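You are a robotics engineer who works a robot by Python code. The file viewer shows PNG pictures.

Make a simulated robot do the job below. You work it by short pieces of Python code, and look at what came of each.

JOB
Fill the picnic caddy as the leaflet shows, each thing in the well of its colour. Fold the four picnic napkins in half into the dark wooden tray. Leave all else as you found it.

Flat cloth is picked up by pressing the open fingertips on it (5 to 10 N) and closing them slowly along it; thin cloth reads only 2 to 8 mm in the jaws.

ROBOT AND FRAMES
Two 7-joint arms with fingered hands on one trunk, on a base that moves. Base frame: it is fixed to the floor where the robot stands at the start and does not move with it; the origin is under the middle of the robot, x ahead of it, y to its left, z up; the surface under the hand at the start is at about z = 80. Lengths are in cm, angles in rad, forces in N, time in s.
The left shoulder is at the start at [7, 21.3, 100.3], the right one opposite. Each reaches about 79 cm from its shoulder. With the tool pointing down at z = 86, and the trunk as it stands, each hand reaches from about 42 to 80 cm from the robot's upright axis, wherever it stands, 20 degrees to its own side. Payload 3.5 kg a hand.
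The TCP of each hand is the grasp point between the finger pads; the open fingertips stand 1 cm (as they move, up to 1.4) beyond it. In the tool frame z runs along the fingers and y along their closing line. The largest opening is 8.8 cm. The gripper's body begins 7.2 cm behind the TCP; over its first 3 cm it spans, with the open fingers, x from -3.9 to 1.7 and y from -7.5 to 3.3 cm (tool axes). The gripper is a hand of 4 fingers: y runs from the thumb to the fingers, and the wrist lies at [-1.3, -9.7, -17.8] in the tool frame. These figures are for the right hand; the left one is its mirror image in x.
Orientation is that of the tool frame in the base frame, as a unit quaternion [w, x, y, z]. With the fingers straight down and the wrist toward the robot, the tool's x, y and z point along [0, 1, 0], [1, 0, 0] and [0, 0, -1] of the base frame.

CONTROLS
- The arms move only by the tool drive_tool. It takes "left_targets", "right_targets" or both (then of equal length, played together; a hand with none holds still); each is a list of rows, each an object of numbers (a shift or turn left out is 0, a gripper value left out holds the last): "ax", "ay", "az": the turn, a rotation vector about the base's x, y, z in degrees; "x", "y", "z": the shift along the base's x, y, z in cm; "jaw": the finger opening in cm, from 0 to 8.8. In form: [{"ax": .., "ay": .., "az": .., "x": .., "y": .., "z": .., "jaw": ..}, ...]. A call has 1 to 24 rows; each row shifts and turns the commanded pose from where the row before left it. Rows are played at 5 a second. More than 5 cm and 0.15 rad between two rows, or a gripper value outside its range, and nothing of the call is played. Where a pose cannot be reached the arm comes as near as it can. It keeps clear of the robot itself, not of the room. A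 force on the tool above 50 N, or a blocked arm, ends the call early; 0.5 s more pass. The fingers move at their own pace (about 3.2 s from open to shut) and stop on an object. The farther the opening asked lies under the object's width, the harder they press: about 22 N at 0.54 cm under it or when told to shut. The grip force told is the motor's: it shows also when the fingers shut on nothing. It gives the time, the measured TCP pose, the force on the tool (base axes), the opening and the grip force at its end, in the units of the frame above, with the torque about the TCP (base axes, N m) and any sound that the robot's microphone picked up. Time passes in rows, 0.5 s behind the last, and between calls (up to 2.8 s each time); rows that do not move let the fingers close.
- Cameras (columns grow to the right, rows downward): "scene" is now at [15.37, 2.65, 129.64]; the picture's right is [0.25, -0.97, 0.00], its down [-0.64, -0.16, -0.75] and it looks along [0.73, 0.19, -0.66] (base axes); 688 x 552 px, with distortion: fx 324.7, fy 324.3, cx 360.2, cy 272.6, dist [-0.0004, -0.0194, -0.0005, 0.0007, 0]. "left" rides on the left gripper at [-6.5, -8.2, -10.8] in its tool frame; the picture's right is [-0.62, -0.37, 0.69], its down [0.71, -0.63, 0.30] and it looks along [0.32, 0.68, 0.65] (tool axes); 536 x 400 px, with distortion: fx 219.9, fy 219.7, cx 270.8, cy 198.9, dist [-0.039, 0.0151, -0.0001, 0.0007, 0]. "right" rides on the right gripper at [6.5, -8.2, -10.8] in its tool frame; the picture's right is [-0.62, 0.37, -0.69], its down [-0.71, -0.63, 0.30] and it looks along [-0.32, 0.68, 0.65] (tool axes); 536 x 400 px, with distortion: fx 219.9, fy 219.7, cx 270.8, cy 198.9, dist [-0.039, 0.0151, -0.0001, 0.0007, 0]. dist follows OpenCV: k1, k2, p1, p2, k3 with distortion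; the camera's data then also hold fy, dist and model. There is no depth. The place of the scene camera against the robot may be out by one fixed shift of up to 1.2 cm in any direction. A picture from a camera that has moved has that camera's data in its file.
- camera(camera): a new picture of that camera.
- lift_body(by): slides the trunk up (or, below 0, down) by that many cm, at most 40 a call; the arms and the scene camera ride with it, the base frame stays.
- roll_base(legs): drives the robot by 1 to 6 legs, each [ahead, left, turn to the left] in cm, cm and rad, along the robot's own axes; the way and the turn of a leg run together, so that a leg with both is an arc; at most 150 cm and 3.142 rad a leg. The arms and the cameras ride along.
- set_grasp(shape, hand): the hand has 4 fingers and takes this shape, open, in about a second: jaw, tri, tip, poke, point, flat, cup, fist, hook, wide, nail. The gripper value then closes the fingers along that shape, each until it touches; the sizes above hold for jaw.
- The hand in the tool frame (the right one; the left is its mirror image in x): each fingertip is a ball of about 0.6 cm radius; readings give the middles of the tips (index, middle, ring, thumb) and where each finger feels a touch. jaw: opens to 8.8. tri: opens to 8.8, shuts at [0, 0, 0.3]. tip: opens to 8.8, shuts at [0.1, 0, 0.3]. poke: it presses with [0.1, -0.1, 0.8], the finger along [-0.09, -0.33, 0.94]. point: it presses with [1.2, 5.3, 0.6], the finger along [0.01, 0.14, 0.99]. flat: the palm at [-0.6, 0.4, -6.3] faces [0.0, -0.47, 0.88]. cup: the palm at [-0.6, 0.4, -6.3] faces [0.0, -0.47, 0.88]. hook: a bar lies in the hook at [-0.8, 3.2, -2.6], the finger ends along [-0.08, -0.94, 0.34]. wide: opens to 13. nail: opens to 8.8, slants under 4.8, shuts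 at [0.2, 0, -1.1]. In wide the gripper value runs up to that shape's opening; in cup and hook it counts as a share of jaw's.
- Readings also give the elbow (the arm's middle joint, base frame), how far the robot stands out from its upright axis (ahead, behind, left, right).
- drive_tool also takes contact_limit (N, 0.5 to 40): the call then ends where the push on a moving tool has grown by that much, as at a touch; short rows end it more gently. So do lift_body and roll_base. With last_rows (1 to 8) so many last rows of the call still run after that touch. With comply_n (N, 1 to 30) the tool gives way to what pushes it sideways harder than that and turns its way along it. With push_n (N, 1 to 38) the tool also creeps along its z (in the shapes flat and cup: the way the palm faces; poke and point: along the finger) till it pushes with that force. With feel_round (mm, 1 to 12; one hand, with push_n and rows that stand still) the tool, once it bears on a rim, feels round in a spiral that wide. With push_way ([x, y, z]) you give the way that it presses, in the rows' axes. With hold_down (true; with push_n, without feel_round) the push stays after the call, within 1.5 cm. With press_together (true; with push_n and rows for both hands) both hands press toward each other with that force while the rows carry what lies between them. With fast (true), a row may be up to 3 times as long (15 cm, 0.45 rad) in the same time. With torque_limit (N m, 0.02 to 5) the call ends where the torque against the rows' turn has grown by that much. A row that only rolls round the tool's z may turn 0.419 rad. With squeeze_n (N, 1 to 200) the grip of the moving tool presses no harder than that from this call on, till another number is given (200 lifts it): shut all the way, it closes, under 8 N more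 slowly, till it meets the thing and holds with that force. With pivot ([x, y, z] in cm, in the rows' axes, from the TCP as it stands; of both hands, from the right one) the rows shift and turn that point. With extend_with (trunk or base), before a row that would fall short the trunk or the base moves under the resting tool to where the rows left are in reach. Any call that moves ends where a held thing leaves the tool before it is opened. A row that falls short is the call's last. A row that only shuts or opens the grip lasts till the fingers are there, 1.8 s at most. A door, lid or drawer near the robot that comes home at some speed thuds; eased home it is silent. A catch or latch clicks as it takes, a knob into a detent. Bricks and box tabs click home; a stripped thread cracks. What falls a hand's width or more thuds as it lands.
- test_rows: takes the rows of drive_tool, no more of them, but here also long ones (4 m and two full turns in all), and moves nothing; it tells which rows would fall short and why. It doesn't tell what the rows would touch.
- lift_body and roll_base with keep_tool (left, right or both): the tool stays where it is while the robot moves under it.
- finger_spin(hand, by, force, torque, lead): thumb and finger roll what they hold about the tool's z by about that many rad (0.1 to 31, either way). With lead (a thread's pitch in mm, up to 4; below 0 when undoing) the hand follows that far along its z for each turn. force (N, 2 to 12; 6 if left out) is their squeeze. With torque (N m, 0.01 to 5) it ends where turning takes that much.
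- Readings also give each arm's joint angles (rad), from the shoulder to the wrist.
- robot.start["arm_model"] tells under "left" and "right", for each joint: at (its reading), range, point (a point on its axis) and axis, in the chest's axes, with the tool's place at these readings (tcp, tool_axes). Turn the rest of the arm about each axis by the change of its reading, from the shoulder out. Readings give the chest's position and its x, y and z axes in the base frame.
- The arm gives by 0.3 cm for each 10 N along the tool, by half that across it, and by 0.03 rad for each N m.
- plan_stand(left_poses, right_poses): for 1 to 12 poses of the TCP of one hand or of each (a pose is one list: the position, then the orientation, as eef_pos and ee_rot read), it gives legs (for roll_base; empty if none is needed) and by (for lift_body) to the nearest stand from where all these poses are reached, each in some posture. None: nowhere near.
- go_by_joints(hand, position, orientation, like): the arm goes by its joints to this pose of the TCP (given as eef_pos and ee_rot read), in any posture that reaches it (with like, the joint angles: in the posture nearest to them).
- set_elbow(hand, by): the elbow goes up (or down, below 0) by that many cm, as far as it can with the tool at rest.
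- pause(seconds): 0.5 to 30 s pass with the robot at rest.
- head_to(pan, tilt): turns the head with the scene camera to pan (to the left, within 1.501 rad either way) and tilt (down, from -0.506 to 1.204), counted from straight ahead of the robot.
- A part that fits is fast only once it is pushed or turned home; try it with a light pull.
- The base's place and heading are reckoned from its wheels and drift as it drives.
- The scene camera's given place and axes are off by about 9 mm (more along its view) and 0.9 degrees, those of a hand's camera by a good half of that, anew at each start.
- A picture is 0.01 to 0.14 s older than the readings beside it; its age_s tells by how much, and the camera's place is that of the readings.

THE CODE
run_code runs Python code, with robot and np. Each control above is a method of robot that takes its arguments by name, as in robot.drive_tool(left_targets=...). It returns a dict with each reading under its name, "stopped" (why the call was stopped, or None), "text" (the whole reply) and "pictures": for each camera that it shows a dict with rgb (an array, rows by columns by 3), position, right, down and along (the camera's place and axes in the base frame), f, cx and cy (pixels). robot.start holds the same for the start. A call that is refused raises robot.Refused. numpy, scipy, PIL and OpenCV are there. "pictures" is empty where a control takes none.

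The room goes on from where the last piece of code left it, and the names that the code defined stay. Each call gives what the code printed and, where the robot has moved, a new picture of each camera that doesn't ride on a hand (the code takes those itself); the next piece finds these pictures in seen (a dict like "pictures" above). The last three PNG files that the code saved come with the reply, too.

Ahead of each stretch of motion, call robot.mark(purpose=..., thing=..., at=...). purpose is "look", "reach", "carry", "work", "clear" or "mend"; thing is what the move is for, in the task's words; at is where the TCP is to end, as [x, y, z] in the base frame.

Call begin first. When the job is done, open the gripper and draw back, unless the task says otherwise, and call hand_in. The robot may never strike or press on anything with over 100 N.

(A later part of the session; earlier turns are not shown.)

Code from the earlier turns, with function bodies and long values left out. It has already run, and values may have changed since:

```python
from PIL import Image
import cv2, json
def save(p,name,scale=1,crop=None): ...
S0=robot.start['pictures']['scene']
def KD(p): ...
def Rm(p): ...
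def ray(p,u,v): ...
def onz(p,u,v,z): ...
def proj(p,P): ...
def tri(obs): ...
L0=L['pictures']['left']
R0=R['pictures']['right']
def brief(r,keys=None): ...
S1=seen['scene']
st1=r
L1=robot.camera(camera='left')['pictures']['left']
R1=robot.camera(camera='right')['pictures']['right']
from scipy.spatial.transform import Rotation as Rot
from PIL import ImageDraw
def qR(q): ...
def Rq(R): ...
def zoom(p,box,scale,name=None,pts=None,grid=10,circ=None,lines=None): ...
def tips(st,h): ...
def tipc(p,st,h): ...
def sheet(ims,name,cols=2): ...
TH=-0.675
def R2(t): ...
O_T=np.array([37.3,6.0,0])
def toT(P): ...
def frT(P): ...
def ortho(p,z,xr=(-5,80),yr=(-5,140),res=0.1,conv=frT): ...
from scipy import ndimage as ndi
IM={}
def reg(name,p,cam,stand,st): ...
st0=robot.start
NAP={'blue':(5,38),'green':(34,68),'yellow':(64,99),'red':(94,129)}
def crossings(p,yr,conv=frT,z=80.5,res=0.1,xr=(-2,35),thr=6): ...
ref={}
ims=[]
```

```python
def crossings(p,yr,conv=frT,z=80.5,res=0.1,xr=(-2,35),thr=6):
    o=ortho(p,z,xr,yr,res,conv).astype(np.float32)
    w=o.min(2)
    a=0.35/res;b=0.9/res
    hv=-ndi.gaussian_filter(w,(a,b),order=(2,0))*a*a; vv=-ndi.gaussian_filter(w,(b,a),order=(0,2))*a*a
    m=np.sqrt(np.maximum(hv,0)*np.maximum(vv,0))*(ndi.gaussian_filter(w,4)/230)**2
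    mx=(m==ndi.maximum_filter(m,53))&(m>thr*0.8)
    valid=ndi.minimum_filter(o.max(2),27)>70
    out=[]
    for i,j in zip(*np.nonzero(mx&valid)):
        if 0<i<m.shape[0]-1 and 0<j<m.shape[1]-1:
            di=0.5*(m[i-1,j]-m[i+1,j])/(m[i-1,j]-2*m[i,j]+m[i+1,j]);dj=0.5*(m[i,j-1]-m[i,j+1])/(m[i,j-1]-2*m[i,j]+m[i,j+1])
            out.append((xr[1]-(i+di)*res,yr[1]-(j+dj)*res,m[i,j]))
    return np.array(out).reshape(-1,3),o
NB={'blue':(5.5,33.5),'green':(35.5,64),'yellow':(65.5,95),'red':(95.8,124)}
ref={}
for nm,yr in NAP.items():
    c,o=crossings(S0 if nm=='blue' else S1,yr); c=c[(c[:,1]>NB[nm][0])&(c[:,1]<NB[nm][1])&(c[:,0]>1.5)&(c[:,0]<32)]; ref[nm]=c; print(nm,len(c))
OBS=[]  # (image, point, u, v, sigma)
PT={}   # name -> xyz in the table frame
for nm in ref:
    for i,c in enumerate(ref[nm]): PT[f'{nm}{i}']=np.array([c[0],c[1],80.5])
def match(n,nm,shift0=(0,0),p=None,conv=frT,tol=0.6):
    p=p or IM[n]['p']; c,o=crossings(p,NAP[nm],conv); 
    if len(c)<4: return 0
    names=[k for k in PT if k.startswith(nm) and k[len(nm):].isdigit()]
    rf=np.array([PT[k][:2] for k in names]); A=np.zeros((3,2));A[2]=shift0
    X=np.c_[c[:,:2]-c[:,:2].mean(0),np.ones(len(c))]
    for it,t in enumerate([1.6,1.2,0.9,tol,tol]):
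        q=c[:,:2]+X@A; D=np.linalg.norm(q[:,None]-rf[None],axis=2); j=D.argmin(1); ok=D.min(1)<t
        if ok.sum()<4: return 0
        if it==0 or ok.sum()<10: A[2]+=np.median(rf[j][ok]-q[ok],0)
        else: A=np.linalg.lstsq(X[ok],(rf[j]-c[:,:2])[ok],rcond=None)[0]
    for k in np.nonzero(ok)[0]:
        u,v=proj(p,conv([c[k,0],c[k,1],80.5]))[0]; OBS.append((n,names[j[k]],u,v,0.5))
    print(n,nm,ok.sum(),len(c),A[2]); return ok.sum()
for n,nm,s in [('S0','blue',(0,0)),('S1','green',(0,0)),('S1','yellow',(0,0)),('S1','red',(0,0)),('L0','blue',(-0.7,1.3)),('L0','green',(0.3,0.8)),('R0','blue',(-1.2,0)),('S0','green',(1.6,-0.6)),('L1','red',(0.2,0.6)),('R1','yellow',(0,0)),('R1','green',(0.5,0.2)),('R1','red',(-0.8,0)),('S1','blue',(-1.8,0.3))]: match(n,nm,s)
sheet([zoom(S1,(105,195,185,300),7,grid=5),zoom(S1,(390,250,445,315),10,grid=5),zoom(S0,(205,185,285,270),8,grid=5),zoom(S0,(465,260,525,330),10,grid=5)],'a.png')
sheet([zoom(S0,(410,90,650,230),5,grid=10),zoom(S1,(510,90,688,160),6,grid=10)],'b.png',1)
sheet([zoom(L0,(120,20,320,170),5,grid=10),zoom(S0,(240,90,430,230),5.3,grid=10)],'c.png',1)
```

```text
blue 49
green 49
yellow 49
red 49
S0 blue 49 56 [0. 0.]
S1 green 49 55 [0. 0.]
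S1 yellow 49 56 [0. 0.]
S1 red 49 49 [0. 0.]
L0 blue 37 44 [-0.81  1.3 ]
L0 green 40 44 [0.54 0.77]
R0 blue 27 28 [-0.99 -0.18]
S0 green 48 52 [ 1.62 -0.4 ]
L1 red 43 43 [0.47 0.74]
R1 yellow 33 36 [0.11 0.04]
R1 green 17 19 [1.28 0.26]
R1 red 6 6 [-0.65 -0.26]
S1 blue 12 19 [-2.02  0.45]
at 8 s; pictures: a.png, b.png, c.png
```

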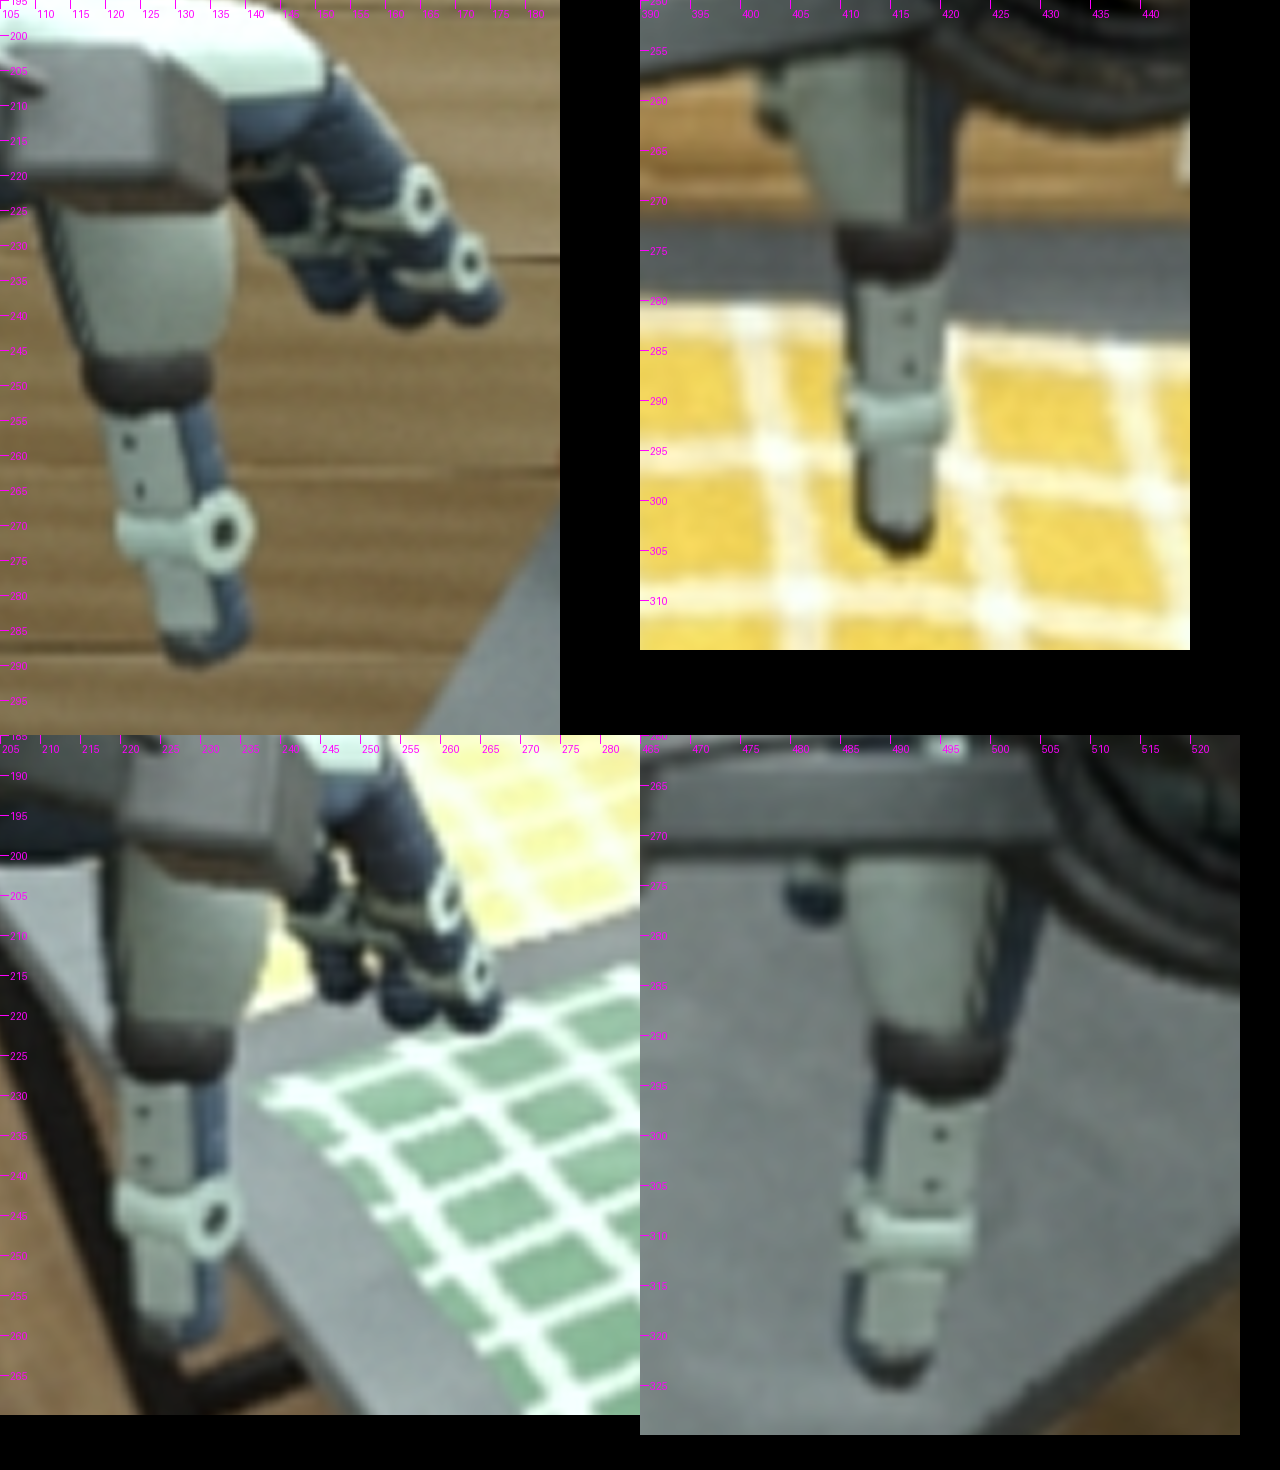

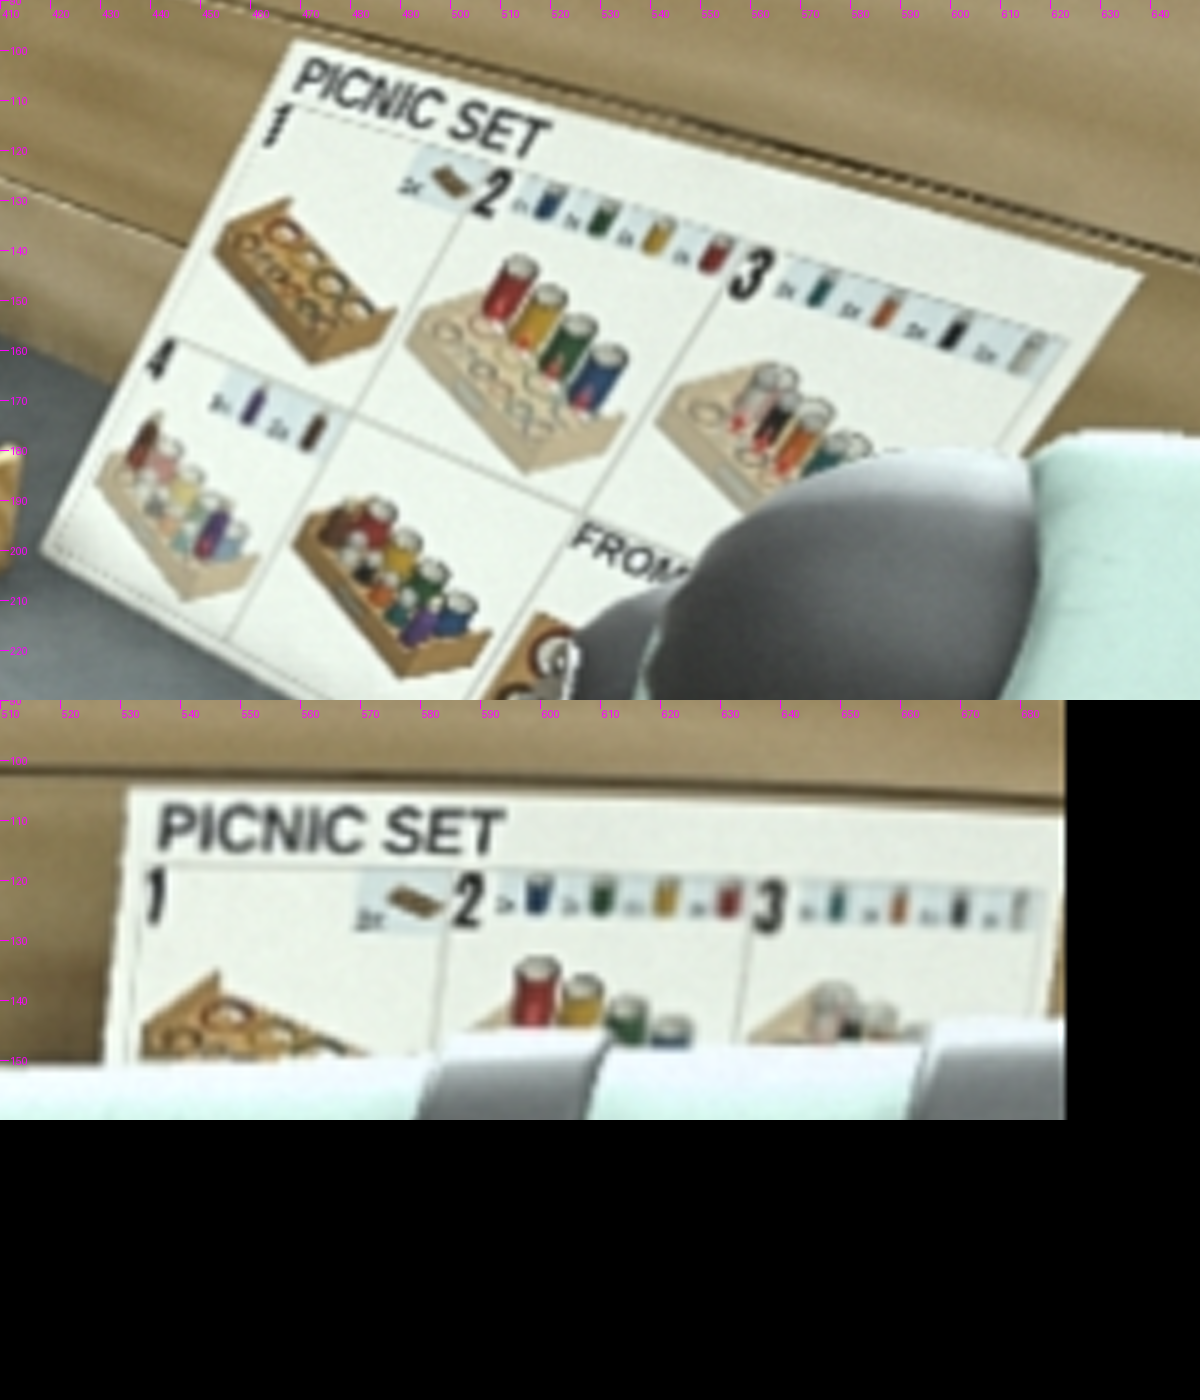

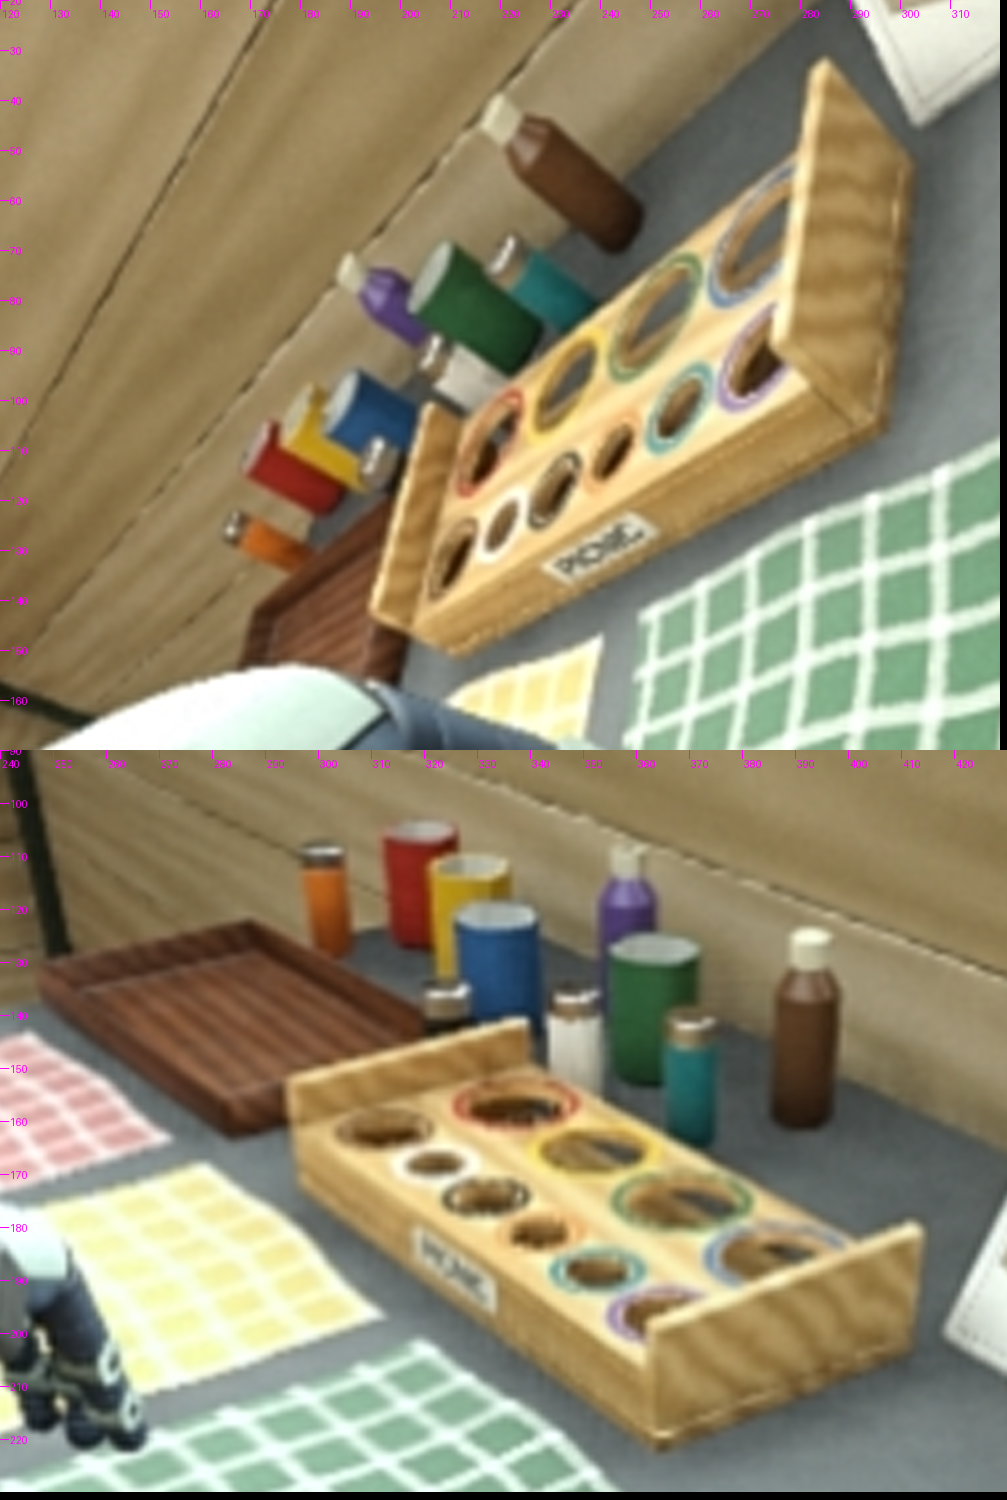

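```python
from scipy.optimize import least_squares
from scipy.sparse import lil_matrix
HOBS=[] # (image, hand, feature, u, v, sigma)
for n,h,d in [('L1','left',dict(i=(263,188.8),m=(252.8,202.2),r=(239.2,212.5),dip=(258.8,180.5),pip=(240.5,173.8),ts=(314.1,303.3),d2=(287.4,321.1),d1=(271,314.5))),
 ('R1','right',dict(i=(286.8,187.9),m=(296.5,200.6),r=(309.4,210.7),dip=(291.8,179.2),pip=(310.5,172.5),ts=(245,294.5),d2=(271.3,310.1),d1=(287.1,303.4))),
 ('S1','left',dict(pip=(165.7,223.3),dip=(172.1,232.3),ts=(137,271),d1=(123.4,258.1),d2=(125,265),i=(172.3,237.4),m=(162.7,237.7),r=(152.4,236.1))),
 ('S1','right',dict(d1=(416.8,281.8),d2=(416.9,286.8))),
 ('S0','left',dict(pip=(261.2,205.4),dip=(265.2,214.5),ts=(232.1,245.4),d1=(222.9,232.1),d2=(223.2,238.2),i=(264,218.6),m=(256.1,218.4),r=(247.5,215))),
 ('S0','right',dict(d1=(495,300),d2=(494.2,305.1),i=(482.5,275.9)))]:
    for k,(u,v) in d.items(): HOBS.append((n,h,k,u,v,0.7))
HP={'dip':np.array([1.2,4.9,-1.0]),'pip':np.array([1.3,4.9,-3]),'ts':np.array([0.7,-5.2,-1.3]),'d1':np.array([0,-5.8,-3.3]),'d2':np.array([0,-5.8,-2.3])}
def addobs(n,d,s=0.8):
    for k,(u,v) in d.items(): OBS.append((n,k,u,v,s))
addobs('S0',dict(ltl=(468.8,97.8),lb=(519.6,131),lr=(552.8,141.6),lk=(600.8,157),ltr=(638.8,144.6),
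  w_brown=(312.5,161.3),w_white=(322.1,168.1),w_black=(331.5,174.3),w_orange=(341.7,181.1),w_teal=(352.8,188.3),w_red=(337.4,156.8),w_yellow=(352.1,165.7),w_green=(368.5,175.3),
  t_orange=(300.9,108.7),t_red=(319.4,105.1),t_yellow=(328.7,111.9),t_blue=(333.6,121.1),t_purple=(358.3,108.5),t_green=(363.4,127.2),t_white=(348.3,135.5),t_black=(324.3,134.9),t_teal=(370.4,140.4),t_brown=(393,125.3),
  c_fl=(294.9,151.8),c_bl=(338.7,141.1),c_fr=(362.6,198.7),c_br=(413.2,179.8)))
addobs('S1',dict(ltl=(531.3,104.5),lb=(599.7,122.8),lr=(631.7,123.3),lk=(669.8,125),w_red=(400,223.7),
  t_orange=(226.2,187),t_red=(242.4,172.4),t_yellow=(280,175.4),t_blue=(319.6,184.2),t_purple=(331.2,155.8),t_green=(367.6,176),t_white=(378.2,192.4),t_black=(355,205),t_teal=(410.2,186.6),t_brown=(414.6,159.6)))
addobs('R0',dict(lb=(419.2,71),lr=(435.6,108.2),lk=(457,159),ltr=(494.6,176.8)))
addobs('L0',dict(w_brown=(210.8,132.6),w_white=(220.4,125.2),w_black=(230.8,118),w_orange=(242.8,110),w_teal=(256,101.6),w_red=(218,108.4),w_yellow=(233.2,96.6),w_green=(251,83.4),t_green=(206.2,75.5),t_brown=(218,41.2),
  c_fl=(194.8,141.2),c_bl=(205.6,100.6),c_fr=(275.6,88.6),c_br=(284.6,32.2)))
addobs('L1',dict(t_red=(221.7,112.9),t_yellow=(247.3,79.3),t_blue=(284.9,40.9),t_purple=(265.7,12.9),t_orange=(224.9,132.5)))
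addobs('R1',dict(w_brown=(283.3,148.9),w_red=(305.7,133.7),t_black=(289.3,60.5),t_green=(322.5,60.9),t_white=(318.5,83.3),t_teal=(344.9,114.5),t_brown=(368.9,100.1)))
CAM={c:np.zeros(6) for c in('scene','left','right')}   # shift (cm) and turn (rad) in the camera's frame
STAND={0:np.zeros(3),1:np.zeros(3)}                    # shift x,y (cm), turn
ARM={}                                                 # (pose key) -> shift, turn
SC={0:np.array([0.19,-0.09,0]),1:np.array([61.73,97.82,0])}
def armkey(im,h): return (h,)+tuple(np.round(np.array(im['st'][h+'_joint angles'])/0.02).astype(int)) if 'ak' not in im else (h,im['ak'])
for n in IM: IM[n]['ak']='start'
def o2T(P,s,sp=None):
    sp=STAND[s] if sp is None else sp
    return toT((np.array(P,float)-SC[s])@R2(sp[2]).T+SC[s]+[sp[0],sp[1],0])
def T2o(P,s):
    sp=STAND[s]; return (frT(P)-SC[s]-[sp[0],sp[1],0])@R2(sp[2])+SC[s]
def RoT(s,sp=None): return R2(-TH+(STAND[s] if sp is None else sp)[2])
def rv(w): return cv2.Rodrigues(np.array(w,float))[0]
def toolT(im,h,ap,sp):
    st=im['st'];A=RoT(im['stand'],sp)
    return o2T(st[h+'_eef_pos'],im['stand'],sp)+ap[:3], rv(ap[3:])@A@qR(st[h+'_ee_rot'])
def camT(im,cp=None,sp=None,ap=None):
    cp=CAM[im['cam']] if cp is None else cp; sp=STAND[im['stand']] if sp is None else sp
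    p=im['p']
    if 'R0' not in im: im['R0']=Rm(p).T
    R=im['R0']; pos=np.array(p['position'])+R@cp[:3]; R=R@rv(cp[3:])
    pos=o2T(pos,im['stand'],sp); R=RoT(im['stand'],sp)@R
    if im['cam']!='scene':
        if ap is None: ap=ARM.get(armkey(im,im['cam']),np.zeros(6))
        t=o2T(im['st'][im['cam']+'_eef_pos'],im['stand'],sp); Q=rv(ap[3:]); pos=t+Q@(pos-t)+ap[:3]; R=Q@R
    return pos,R
def cal(im):
    if isinstance(im,str): im=IM[im]
    pos,R=camT(im); q=dict(im['p']); q.update(position=pos,right=R[:,0],down=R[:,1],along=R[:,2]); return q
def pj(p,pos,R,P):
    c=(P-pos)@R;D=p['dist'];x=c[:,0]/c[:,2];y=c[:,1]/c[:,2];r2=x*x+y*y;f=1+D[0]*r2+D[1]*r2*r2
    return np.c_[p['f']*(x*f+2*D[2]*x*y+D[3]*(r2+2*x*x))+p['cx'],p['fy']*(y*f+D[2]*(r2+2*y*y)+2*D[3]*x*y)+p['cy']]
import time
def isnap(k): return k[-1].isdigit() and k.rstrip('0123456789') in NAP
ZN=[80.5]
def BA(verbose=True,nfev=40):
    from collections import Counter,defaultdict
    cnt=Counter(o[1] for o in OBS)
    for k in cnt:
        if k not in PT and cnt[k]>=2: PT[k]=tri([(cal(o[0]),o[2],o[3]) for o in OBS if o[1]==k])[0]
    use=[o for o in OBS if cnt[o[1]]>=2]
    pn=sorted({o[1] for o in use}); idx={};x0=[]
    def add(k,v): idx[k]=slice(len(x0),len(x0)+len(v)); x0.extend(v)
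    imn=sorted({o[0] for o in use}|{o[0] for o in HOBS})
    for c in CAM: add(('c',c),CAM[c])
    for s in STAND: add(('s',s),STAND[s])
    aks={armkey(IM[n],IM[n]['cam']) for n in imn if IM[n]['cam']!='scene'}|{armkey(IM[o[0]],o[1]) for o in HOBS}
    for a in aks: add(('a',a),ARM.get(a,np.zeros(6)))
    for k in HP: add(('h',k),HP[k])
    add('zn',ZN); ng=len(x0)
    for k in pn: add(('p',k),PT[k])
    x0=np.array(x0,float); pi={k:i for i,k in enumerate(pn)}
    by={n:[o for o in use if o[0]==n] for n in imn}
    arr={n:(np.array([pi[o[1]] for o in by[n]],int),np.array([o[2:4] for o in by[n]]).reshape(-1,2),np.array([o[4] for o in by[n]])) for n in imn}
    nap=np.array([pi[k] for k in pn if isnap(k)],int)
    def res(x):
        P=x[ng:].reshape(-1,3);out=[];cp={}
        for n in imn:
            im=IM[n];ap=None if im['cam']=='scene' else x[idx[('a',armkey(im,im['cam']))]]
            cp[n]=camT(im,x[idx[('c',im['cam'])]],x[idx[('s',im['stand'])]],ap)
            j,uv,s=arr[n]
            if len(j): out.append(((pj(im['p'],*cp[n],P[j])-uv)/s[:,None]).ravel())
        tl={}
        for n,h,k,u,v,s in HOBS:
            im=IM[n]
            if (n,h) not in tl: tl[(n,h)]=toolT(im,h,x[idx[('a',armkey(im,h))]],x[idx[('s',im['stand'])]])
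            t,R=tl[(n,h)]
            q=np.array(im['st'][h+'_fingertips'][{'i':0,'m':1,'r':2}[k]]) if k in 'imr' else x[idx[('h',k)]]*[1 if h=='right' else -1,1,1]
            out.append((pj(im['p'],*cp[n],(t+R@q)[None])[0]-[u,v])/s)
        e=np.concatenate(out); e=e/(1+(e/2.5)**2)**0.25
        pr=[(P[nap,2]-x[idx['zn']])/0.3]
        for c in CAM: pr.append(x[idx[('c',c)]]/(np.array([.6,.6,.9,.01,.01,.01]) if c=='scene' else np.array([.4,.4,.5,.006,.006,.006])))
        for s in STAND: pr.append(x[idx[('s',s)]]/(np.array([.01,.01,1e-4]) if s==1 else np.array([3,3,.03])))
        for a in aks: pr.append(x[idx[('a',a)]]/np.array([.25,.25,.25,.005,.005,.005]))
        return np.concatenate([e]+pr)
    x=x0.copy();lam=1e-4;r0=res(x)
    # which residual rows belong to which point
    own=np.full(len(r0),-1);k=0
    for n in imn:
        j=arr[n][0];own[k:k+2*len(j)]=np.repeat(j,2);k+=2*len(j)
    nobs=k;k+=2*len(HOBS);own[k:k+len(nap)]=nap;rows=np.nonzero(own>=0)[0]
    for it in range(nfev):
        J=np.zeros((len(r0),len(x)))
        for i in range(ng):
            y=x.copy();y[i]+=1e-5;J[:,i]=(res(y)-r0)/1e-5
        for a in range(3):
            y=x.copy();y[ng+a::3]+=1e-5;d=(res(y)-r0)/1e-5;J[rows,ng+3*own[rows]+a]=d[rows]
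        H=J.T@J;g=J.T@r0
        for tr in range(8):
            dx=-np.linalg.solve(H+lam*np.diag(np.diag(H))+1e-9*np.eye(len(x)),g);r1=res(x+dx)
            if r1@r1<r0@r0: break
            lam*=10
        gain=r0@r0-r1@r1
        if gain<=0: break
        x=x+dx;r0=r1;lam=max(lam/10,1e-9)
        if gain<0.05: break
    for c in CAM: CAM[c]=x[idx[('c',c)]]
    for s in STAND: STAND[s]=x[idx[('s',s)]]
    for a in aks: ARM[a]=x[idx[('a',a)]]
    for k in HP: HP[k]=x[idx[('h',k)]]
    for k in pn: PT[k]=x[idx[('p',k)]]
    ZN[0]=x[idx['zn']][0]
    if verbose:
        sd=np.sqrt(np.diag(np.linalg.inv(H+1e-9*np.eye(len(x)))))
        print('it',it,'chi2',r0@r0,len(r0),'ZN',ZN,sd[idx['zn']])
        for c in CAM: print(c,CAM[c][:3],np.degrees(CAM[c][3:]),'sd',sd[idx[('c',c)]][:3],np.degrees(sd[idx[('c',c)]][3:]))
        for s in STAND: print('stand',s,STAND[s][:2],np.degrees(STAND[s][2]))
        for a in sorted(aks,key=str): print(a,ARM[a][:3],np.degrees(ARM[a][3:]))
        k=0
        for n in imn:
            m=2*len(arr[n][0]);print(n,m//2,np.round(np.sqrt(np.mean(r0[k:k+m]**2)),2) if m else '',end=' | ');k+=m
        print('hand',np.round(np.sqrt(np.mean(r0[nobs:nobs+2*len(HOBS)]**2)),2))
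t0=time.time();BA();print(time.time()-t0)
for k in PT:
    if not isnap(k): print(k,PT[k])
print(HP)
for nm in NAP: print(nm,np.percentile([PT[k][2] for k in PT if isnap(k) and k.startswith(nm)],[5,50,95]))
```

```text
it 14 chi2 83.788218439572 1281 ZN [np.float64(80.05374953755275)] [0.3]
scene [ 0.53  0.02 -0.35] [-0.5   0.36  0.7 ] sd [0.11 0.16 0.17] [0.09 0.12 0.1 ]
left [-0.31  0.16  1.12] [-0.07 -0.05  0.35] sd [0.05 0.06 0.16] [0.19 0.15 0.18]
right [-0.46  0.32  0.6 ] [ 0.13 -0.01 -0.47] sd [0.06 0.06 0.16] [0.2  0.16 0.18]
stand 0 [ 0.13 -1.18] 0.7549280589895279
stand 1 [-0.  0.] -1.004201100721929e-05
('left', 'start') [-0.27 -0.65 -0.  ] [-0.19 -0.04  0.19]
('right', 'start') [-0.26 -0.68 -0.01] [-0.21  0.04  0.49]
L0 91 0.18 | L1 48 0.13 | R0 31 0.07 | R1 63 0.16 | S0 118 0.14 | S1 151 0.19 | hand 0.49
1.8413636684417725
ltl [ 68.29  42.69 106.68]
lb [ 65.82  24.38 103.13]
lr [ 65.67  15.78 103.13]
lk [ 65.53   5.13 103.06]
ltr [ 67.36   0.29 106.75]
w_brown [37.6  78.41 84.69]
w_white [37.63 72.22 84.57]
w_black [37.09 65.7  84.94]
w_orange [36.73 59.49 85.11]
w_teal [37.15 54.36 84.69]
w_red [46.76 76.73 84.66]
w_yellow [45.76 66.58 85.16]
w_green [46.09 58.24 84.79]
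t_orange [ 59.05 123.59  88.53]
t_red [ 67.32 121.31  89.  ]
t_yellow [ 64.92 109.81  89.12]
t_blue [59.6  98.04 88.97]
t_purple [69.85 95.25 92.65]
t_green [64.36 84.74 89.05]
t_white [55.37 82.02 88.66]
t_black [48.92 88.08 88.62]
t_teal [58.66 73.3  88.79]
t_brown [67.35 71.38 92.64]
c_fl [33.45 82.03 87.88]
c_bl [50.65 81.38 87.92]
c_fr [32.57 43.59 87.57]
c_br [50.52 43.13 87.62]
{'dip': array([ 1.22,  4.38, -1.01]), 'pip': array([ 1.37,  3.69, -3.  ]), 'ts': array([ 0.79, -4.54, -1.53]), 'd1': array([ 0.08, -4.54, -3.53]), 'd2': array([ 0.04, -4.82, -2.73])}
blue [80.03 80.06 80.5 ]
green [80.02 80.05 80.11]
yellow [80.02 80.07 80.5 ]
red [80.03 80.06 80.5 ]
at 8 s; pictures: none, as the robot has not moved
```

```python
idn=lambda P:np.array(P,float)
c1=cal('S1');c0=cal('S0')
print('edge',[onz(c1,u,v,80) for u,v in [(100,406),(687,416),(300,188),(430,188),(186,270)]],onz(c0,367.5,430,80),onz(c0,580,272.5,80))
print('robot',o2T([61.73,97.83,0],1),-0.665-TH)
print('legs',onz(c1,243,511,0),onz(c1,613,514,0),onz(c0,372,523,0),onz(c0,236,298,0))
def circ3(c,r,z,n=40): t=np.linspace(0,2*np.pi,n); return np.c_[c[0]+r*np.cos(t),c[1]+r*np.sin(t),np.full(n,z)]
TH_={'red':(3.1,89),'yellow':(3.1,89),'blue':(3.1,89),'green':(3.1,89),'orange':(1.7,88.6),'white':(1.7,88.6),'black':(1.7,88.6),'teal':(1.7,88.6),'purple':(2.2,89.5),'brown':(2.2,89.5)}
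def things(c,names=None):
    ln=[]
    for k,(rr,z) in TH_.items():
        if names and k not in names: continue
        ln+= [proj(c,circ3(PT['t_'+k],rr,z)),proj(c,circ3(PT['t_'+k],rr,80))]
    return ln
zoom(c1,(210,145,430,245),6.5,'a.png',lines=things(c1))
def orth(im,z,xr,yr,res,step=5):
    c=cal(im) if not(isinstance(im,dict) and 'rgb' in im) else im
    o=Image.fromarray(ortho(c,z,xr,yr,res,idn));d=ImageDraw.Draw(o)
    for x in range(int(np.ceil(xr[0]/step))*step,int(xr[1])+1,step): d.line([(0,(xr[1]-x)/res),(8,(xr[1]-x)/res)],fill=(255,0,255));d.text((10,(xr[1]-x)/res-5),str(x),fill=(255,0,255))
    for y in range(int(np.ceil(yr[0]/step))*step,int(yr[1])+1,step): d.line([((yr[1]-y)/res,0),((yr[1]-y)/res,8)],fill=(255,0,255));d.text(((yr[1]-y)/res+2,8),str(y),fill=(255,0,255))
    return o
sheet([orth(n,84.7,(30,54),(40,86),0.06) for n in('S0','L0','S1','R1')],'b.png')
sheet([orth(n,82.8,(28,58),(88,132),0.06) for n in('S1','L1')]+[orth(n,80.6,(28,58),(88,132),0.06) for n in('S1','L1')],'c.png')
```

```text
edge [array([  1.35, 128.61,  80.  ]), array([-0.85, 35.67, 80.  ]), array([ 75.2 , 106.59,  80.  ]), array([74.8 , 64.11, 80.  ]), array([ 34.47, 127.75,  80.  ])] [-1.03 -1.66 80.  ] [59.76 -3.41 80.  ]
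robot [-38.31  86.96   0.  ] 0.010000000000000009
legs [  4.3  126.17   0.  ] [2.05 3.41 0.  ] [ 2.81 -0.38  0.  ] [  5.68 124.19   0.  ]
at 8 s; pictures: a.png, b.png, c.png
```

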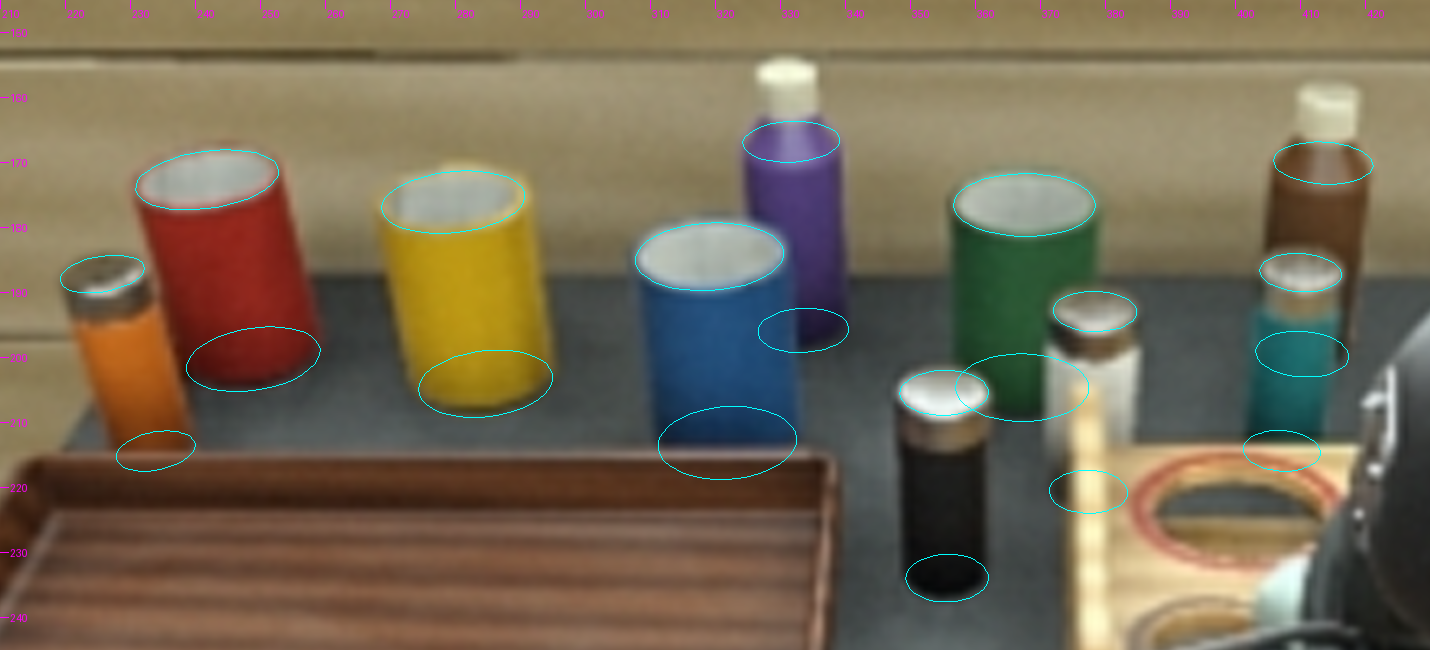

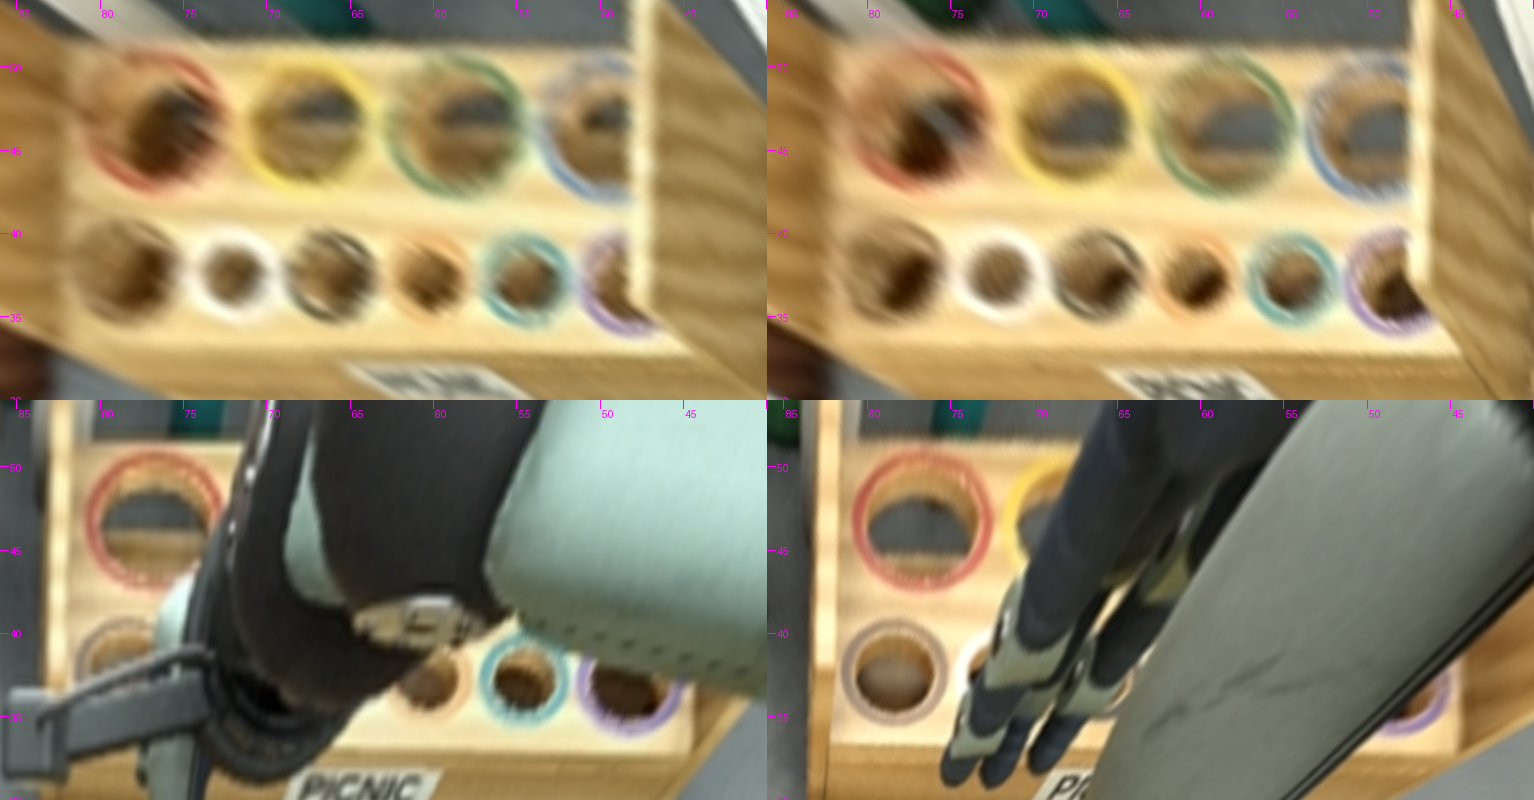

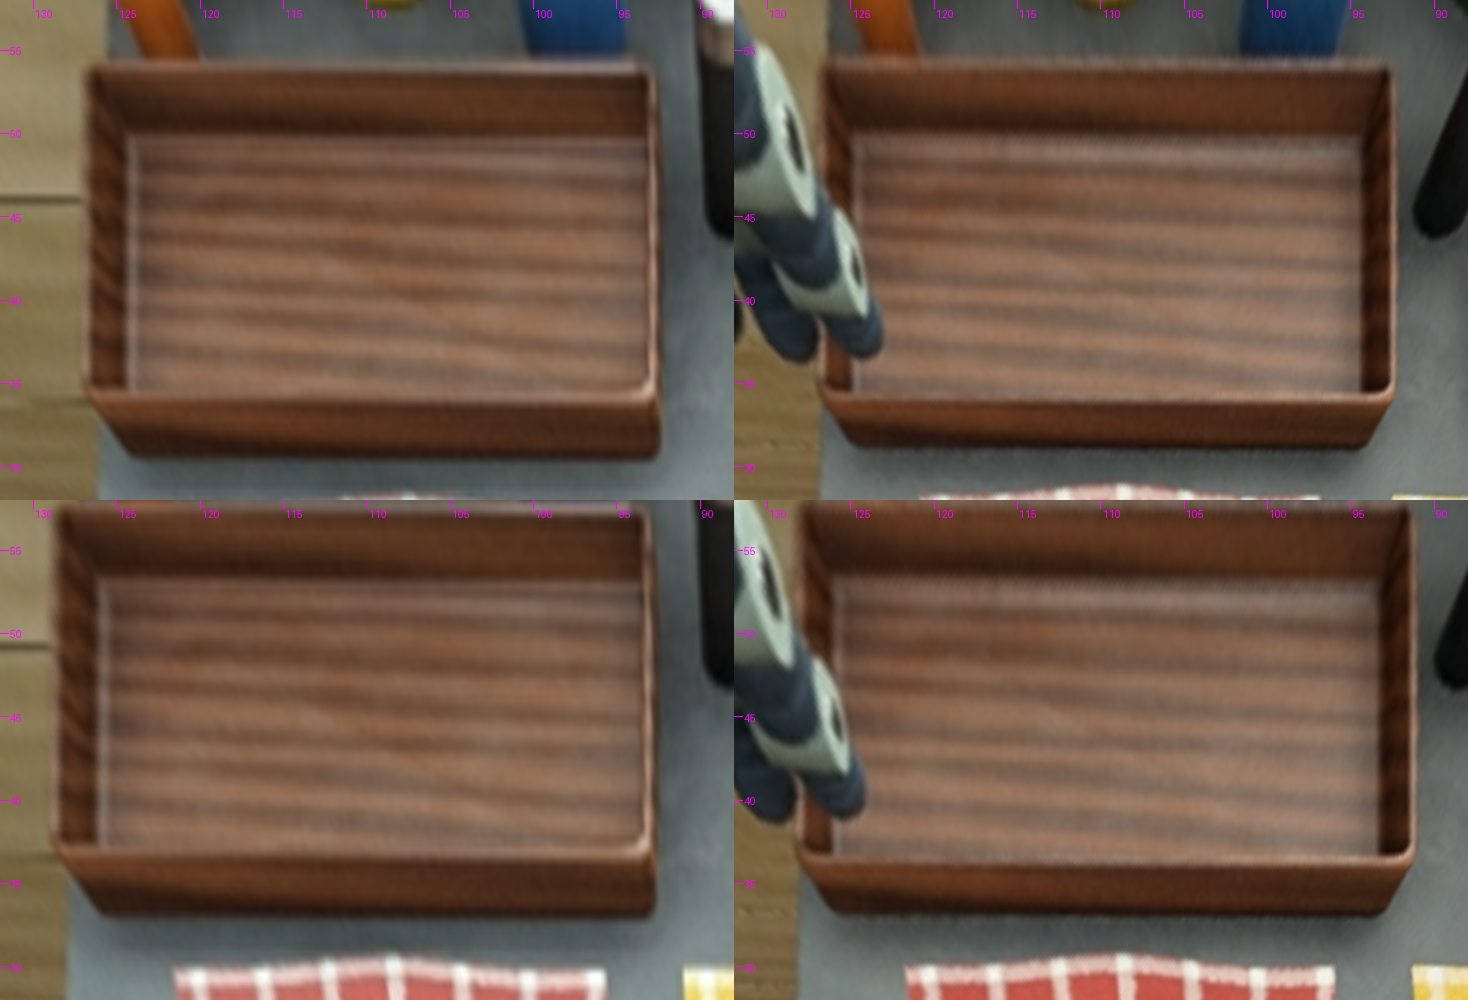

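```python
robot.mark(purpose='look',thing='room between the robot and the table',at=[100.3,56.6,92.9])
r=robot.head_to(pan=0.0,tilt=1.12)
st2=r;brief(r,['head','robot x','chest'])
S2=robot.camera(camera='scene')['pictures']['scene'];reg('S2',S2,'scene',1,st2);IM['S2']['ak']='start'
save(S2,'a.png',2)
print(S2['position'])
```

```text
t 9.2 stopped None
  robot x, y, heading [61.73, 97.82, -0.665]
  chest position [62.17, 97.57, 100.31]
  head pan, tilt [0.002, 1.119]
[ 71.9   89.99 126.05]
at 9 s; pictures: scene, a.png
```

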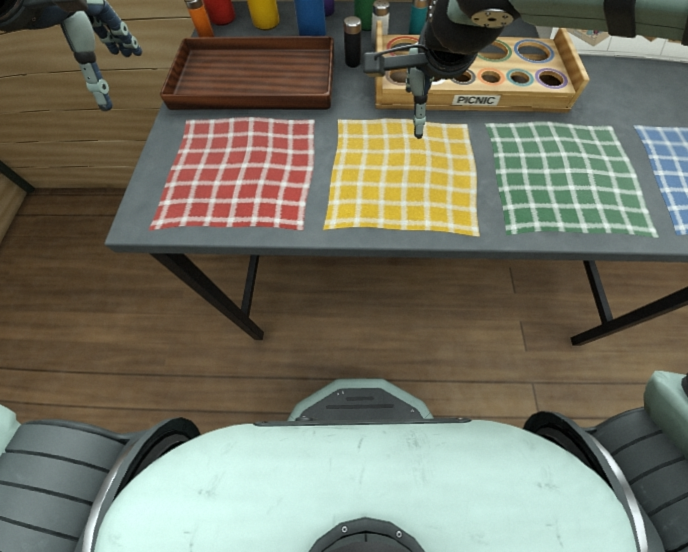

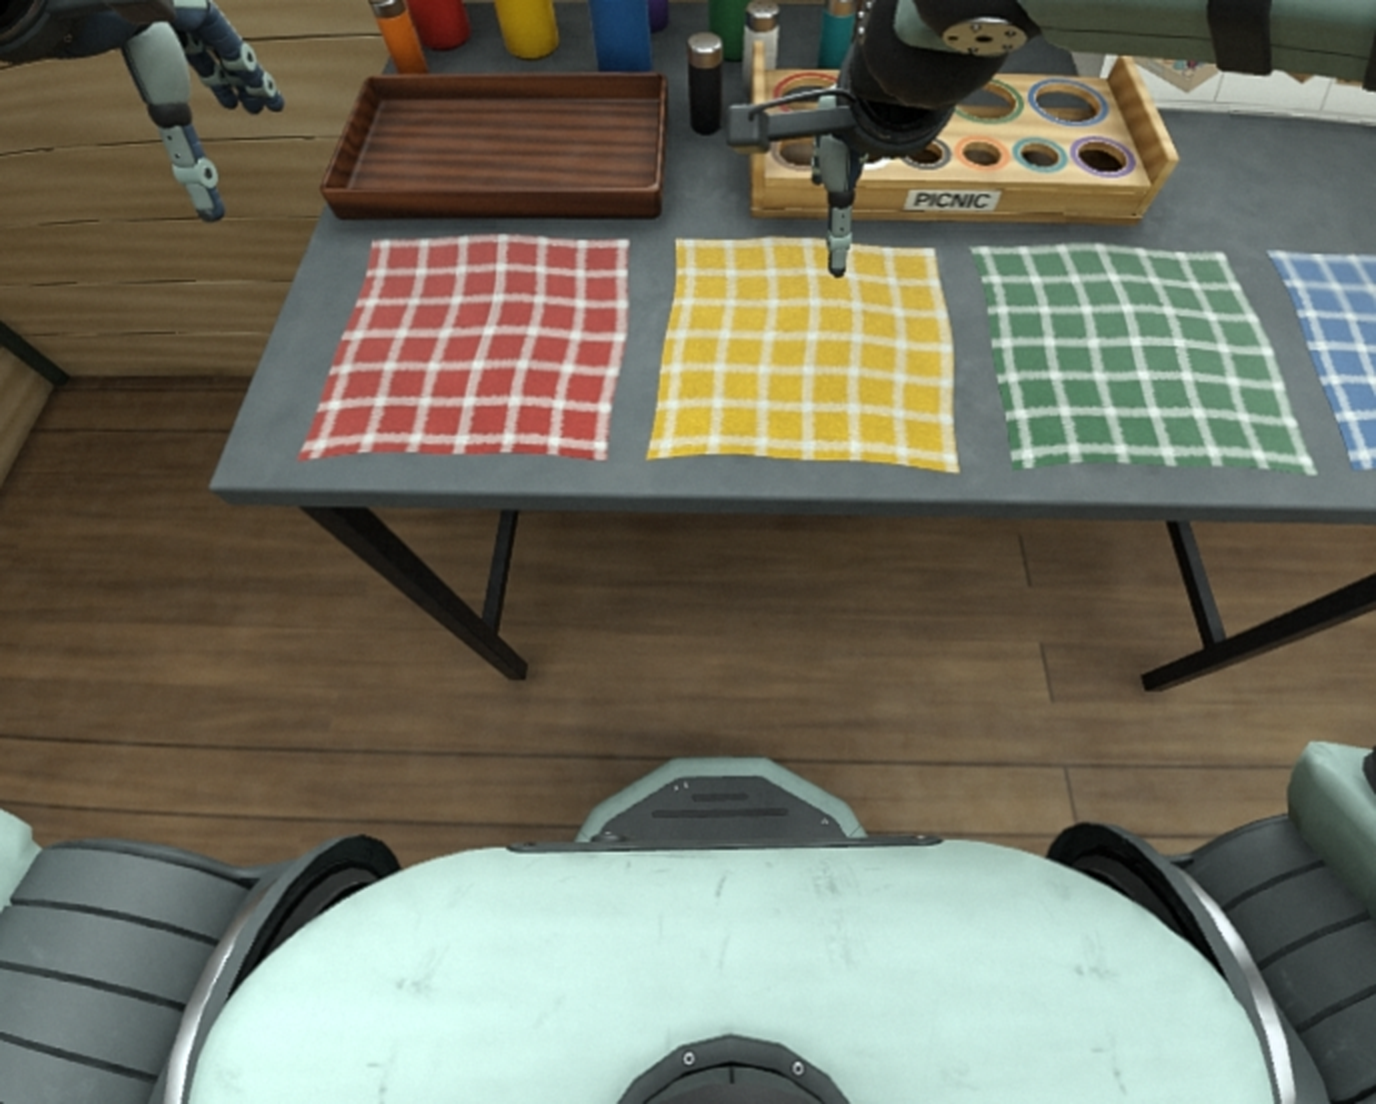

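```python
CS=1  # current stand
def toolR(yaw,tilt=0,roll=0):
    # table frame. yaw: heading of the thumb->fingers line (deg), tilt: about the closing line, roll: about tool x
    R=np.array([[0,1,0],[1,0,0],[0,0,-1.]]).T
    return R2(np.radians(yaw))@R@rv([0,np.radians(tilt),0])@rv([np.radians(roll),0,0])
def pose_o(P,R,s=None):
    s=CS if s is None else s
    return [float(v) for v in T2o(P,s)]+Rq(RoT(s).T@R)
def show_stand(r):
    print(r['text'])
    if r.get('legs'):
        x,y,h=-38.31,86.96,0.01
        for a,l,t in r['legs']:
            for k in range(50): 
                hh=h+t*(k+.5)/50; x+=(a*np.cos(hh)-l*np.sin(hh))/50; y+=(a*np.sin(hh)+l*np.cos(hh))/50
            h+=t
        print('  -> stand',round(x,1),round(y,1),round(np.degrees(h),1))
for hand in('left','right'):
  for k in('blue','red','purple'):
    P=PT['t_'+k].copy();P[2]=87
    try:
        r=robot.plan_stand(**{hand+'_poses':[pose_o(P,toolR(0))]}); print(hand,k); show_stand(r)
    except Exception as e: print(hand,k,e)
```

```text
left blue
legs: [[37.5, 0.0, 0.0]]
by: 0.0
  -> stand -0.8 87.3 0.6
left red
legs: [[37.5, 7.5, 0.0], [0.0, 0.0, -0.262]]
by: 0.0
  -> stand -0.9 94.8 -14.4
left purple
legs: [[37.5, -7.5, 0.0], [0.0, 0.0, -0.262]]
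by: 0.0
  -> stand -0.7 79.8 -14.4
right blue
legs: [[37.5, 7.5, 0.0], [0.0, 0.0, 0.262]]
by: 0.0
  -> stand -0.9 94.8 15.6
right red
legs: [[52.5, 75.0, 0.0]]
by: 0.0
  -> stand 13.4 162.5 0.6
right purple
legs: [[30.0, 7.5, 0.0], [0.0, 0.0, 1.047]]
by: 0.0
  -> stand -8.4 94.8 60.6
at 9 s; pictures: scene
```

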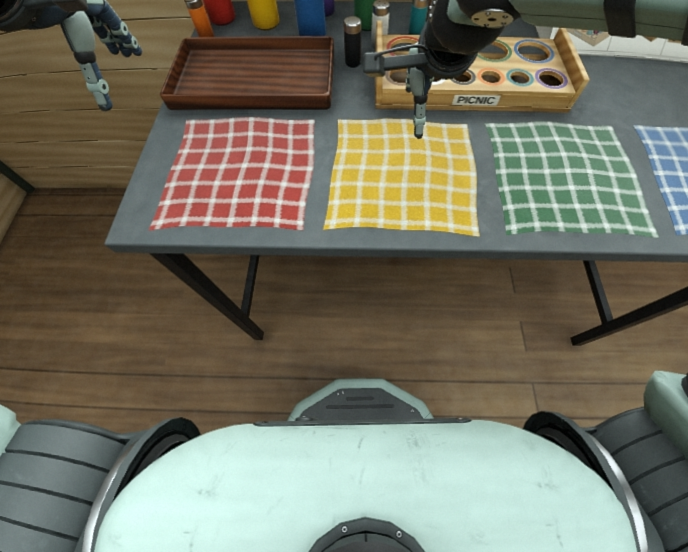

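```python
for x in (55,60,64,68,72,76,80,85):
    for z in (87,):
        try:
            r=robot.plan_stand(left_poses=[pose_o([x,85,z],toolR(0))],right_poses=[pose_o([x,45,z],toolR(0))]); print(x,z,end=' '); show_stand(r)
        except Exception as e: print(x,e)
for x in (60,70,80):
        try:
            r=robot.plan_stand(left_poses=[pose_o([x,85,120],toolR(0))],right_poses=[pose_o([x,45,120],toolR(0))]); print(x,120,end=' '); show_stand(r)
        except Exception as e: print(x,e)
for x in (40,50,60,70):
        try:
            r=robot.plan_stand(left_poses=[pose_o([x,85,40],toolR(0))],right_poses=[pose_o([x,45,40],toolR(0))]); print(x,40,end=' '); show_stand(r)
        except Exception as e: print(x,e)
```

```text
55 87 legs: [[30.0, -15.0, 0.0]]
by: 0.0
  -> stand -8.2 72.3 0.6
60 87 legs: [[37.5, -7.5, 0.0]]
by: 0.0
  -> stand -0.7 79.8 0.6
64 87 legs: [[37.5, -22.5, 0.0]]
by: 0.0
  -> stand -0.6 64.8 0.6
68 87 legs: [[37.5, -22.5, 0.0]]
by: 0.0
  -> stand -0.6 64.8 0.6
72 87 legs: [[37.5, -22.5, 0.0]]
by: 0.0
  -> stand -0.6 64.8 0.6
76 87 legs: None
by: None
80 87 legs: None
by: None
85 87 legs: None
by: None
60 120 legs: [[37.5, -22.5, 0.0]]
by: 20.0
  -> stand -0.6 64.8 0.6
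70 120 legs: None
by: None
80 120 legs: None
by: None
40 40 legs: [[22.5, -7.5, 0.0]]
by: -20.0
  -> stand -15.7 79.7 0.6
50 40 legs: [[22.5, -22.5, 0.0]]
by: -40.0
  -> stand -15.6 64.7 0.6
60 40 legs: None
by: None
70 40 legs: None
by: None
at 9 s; pictures: scene
```

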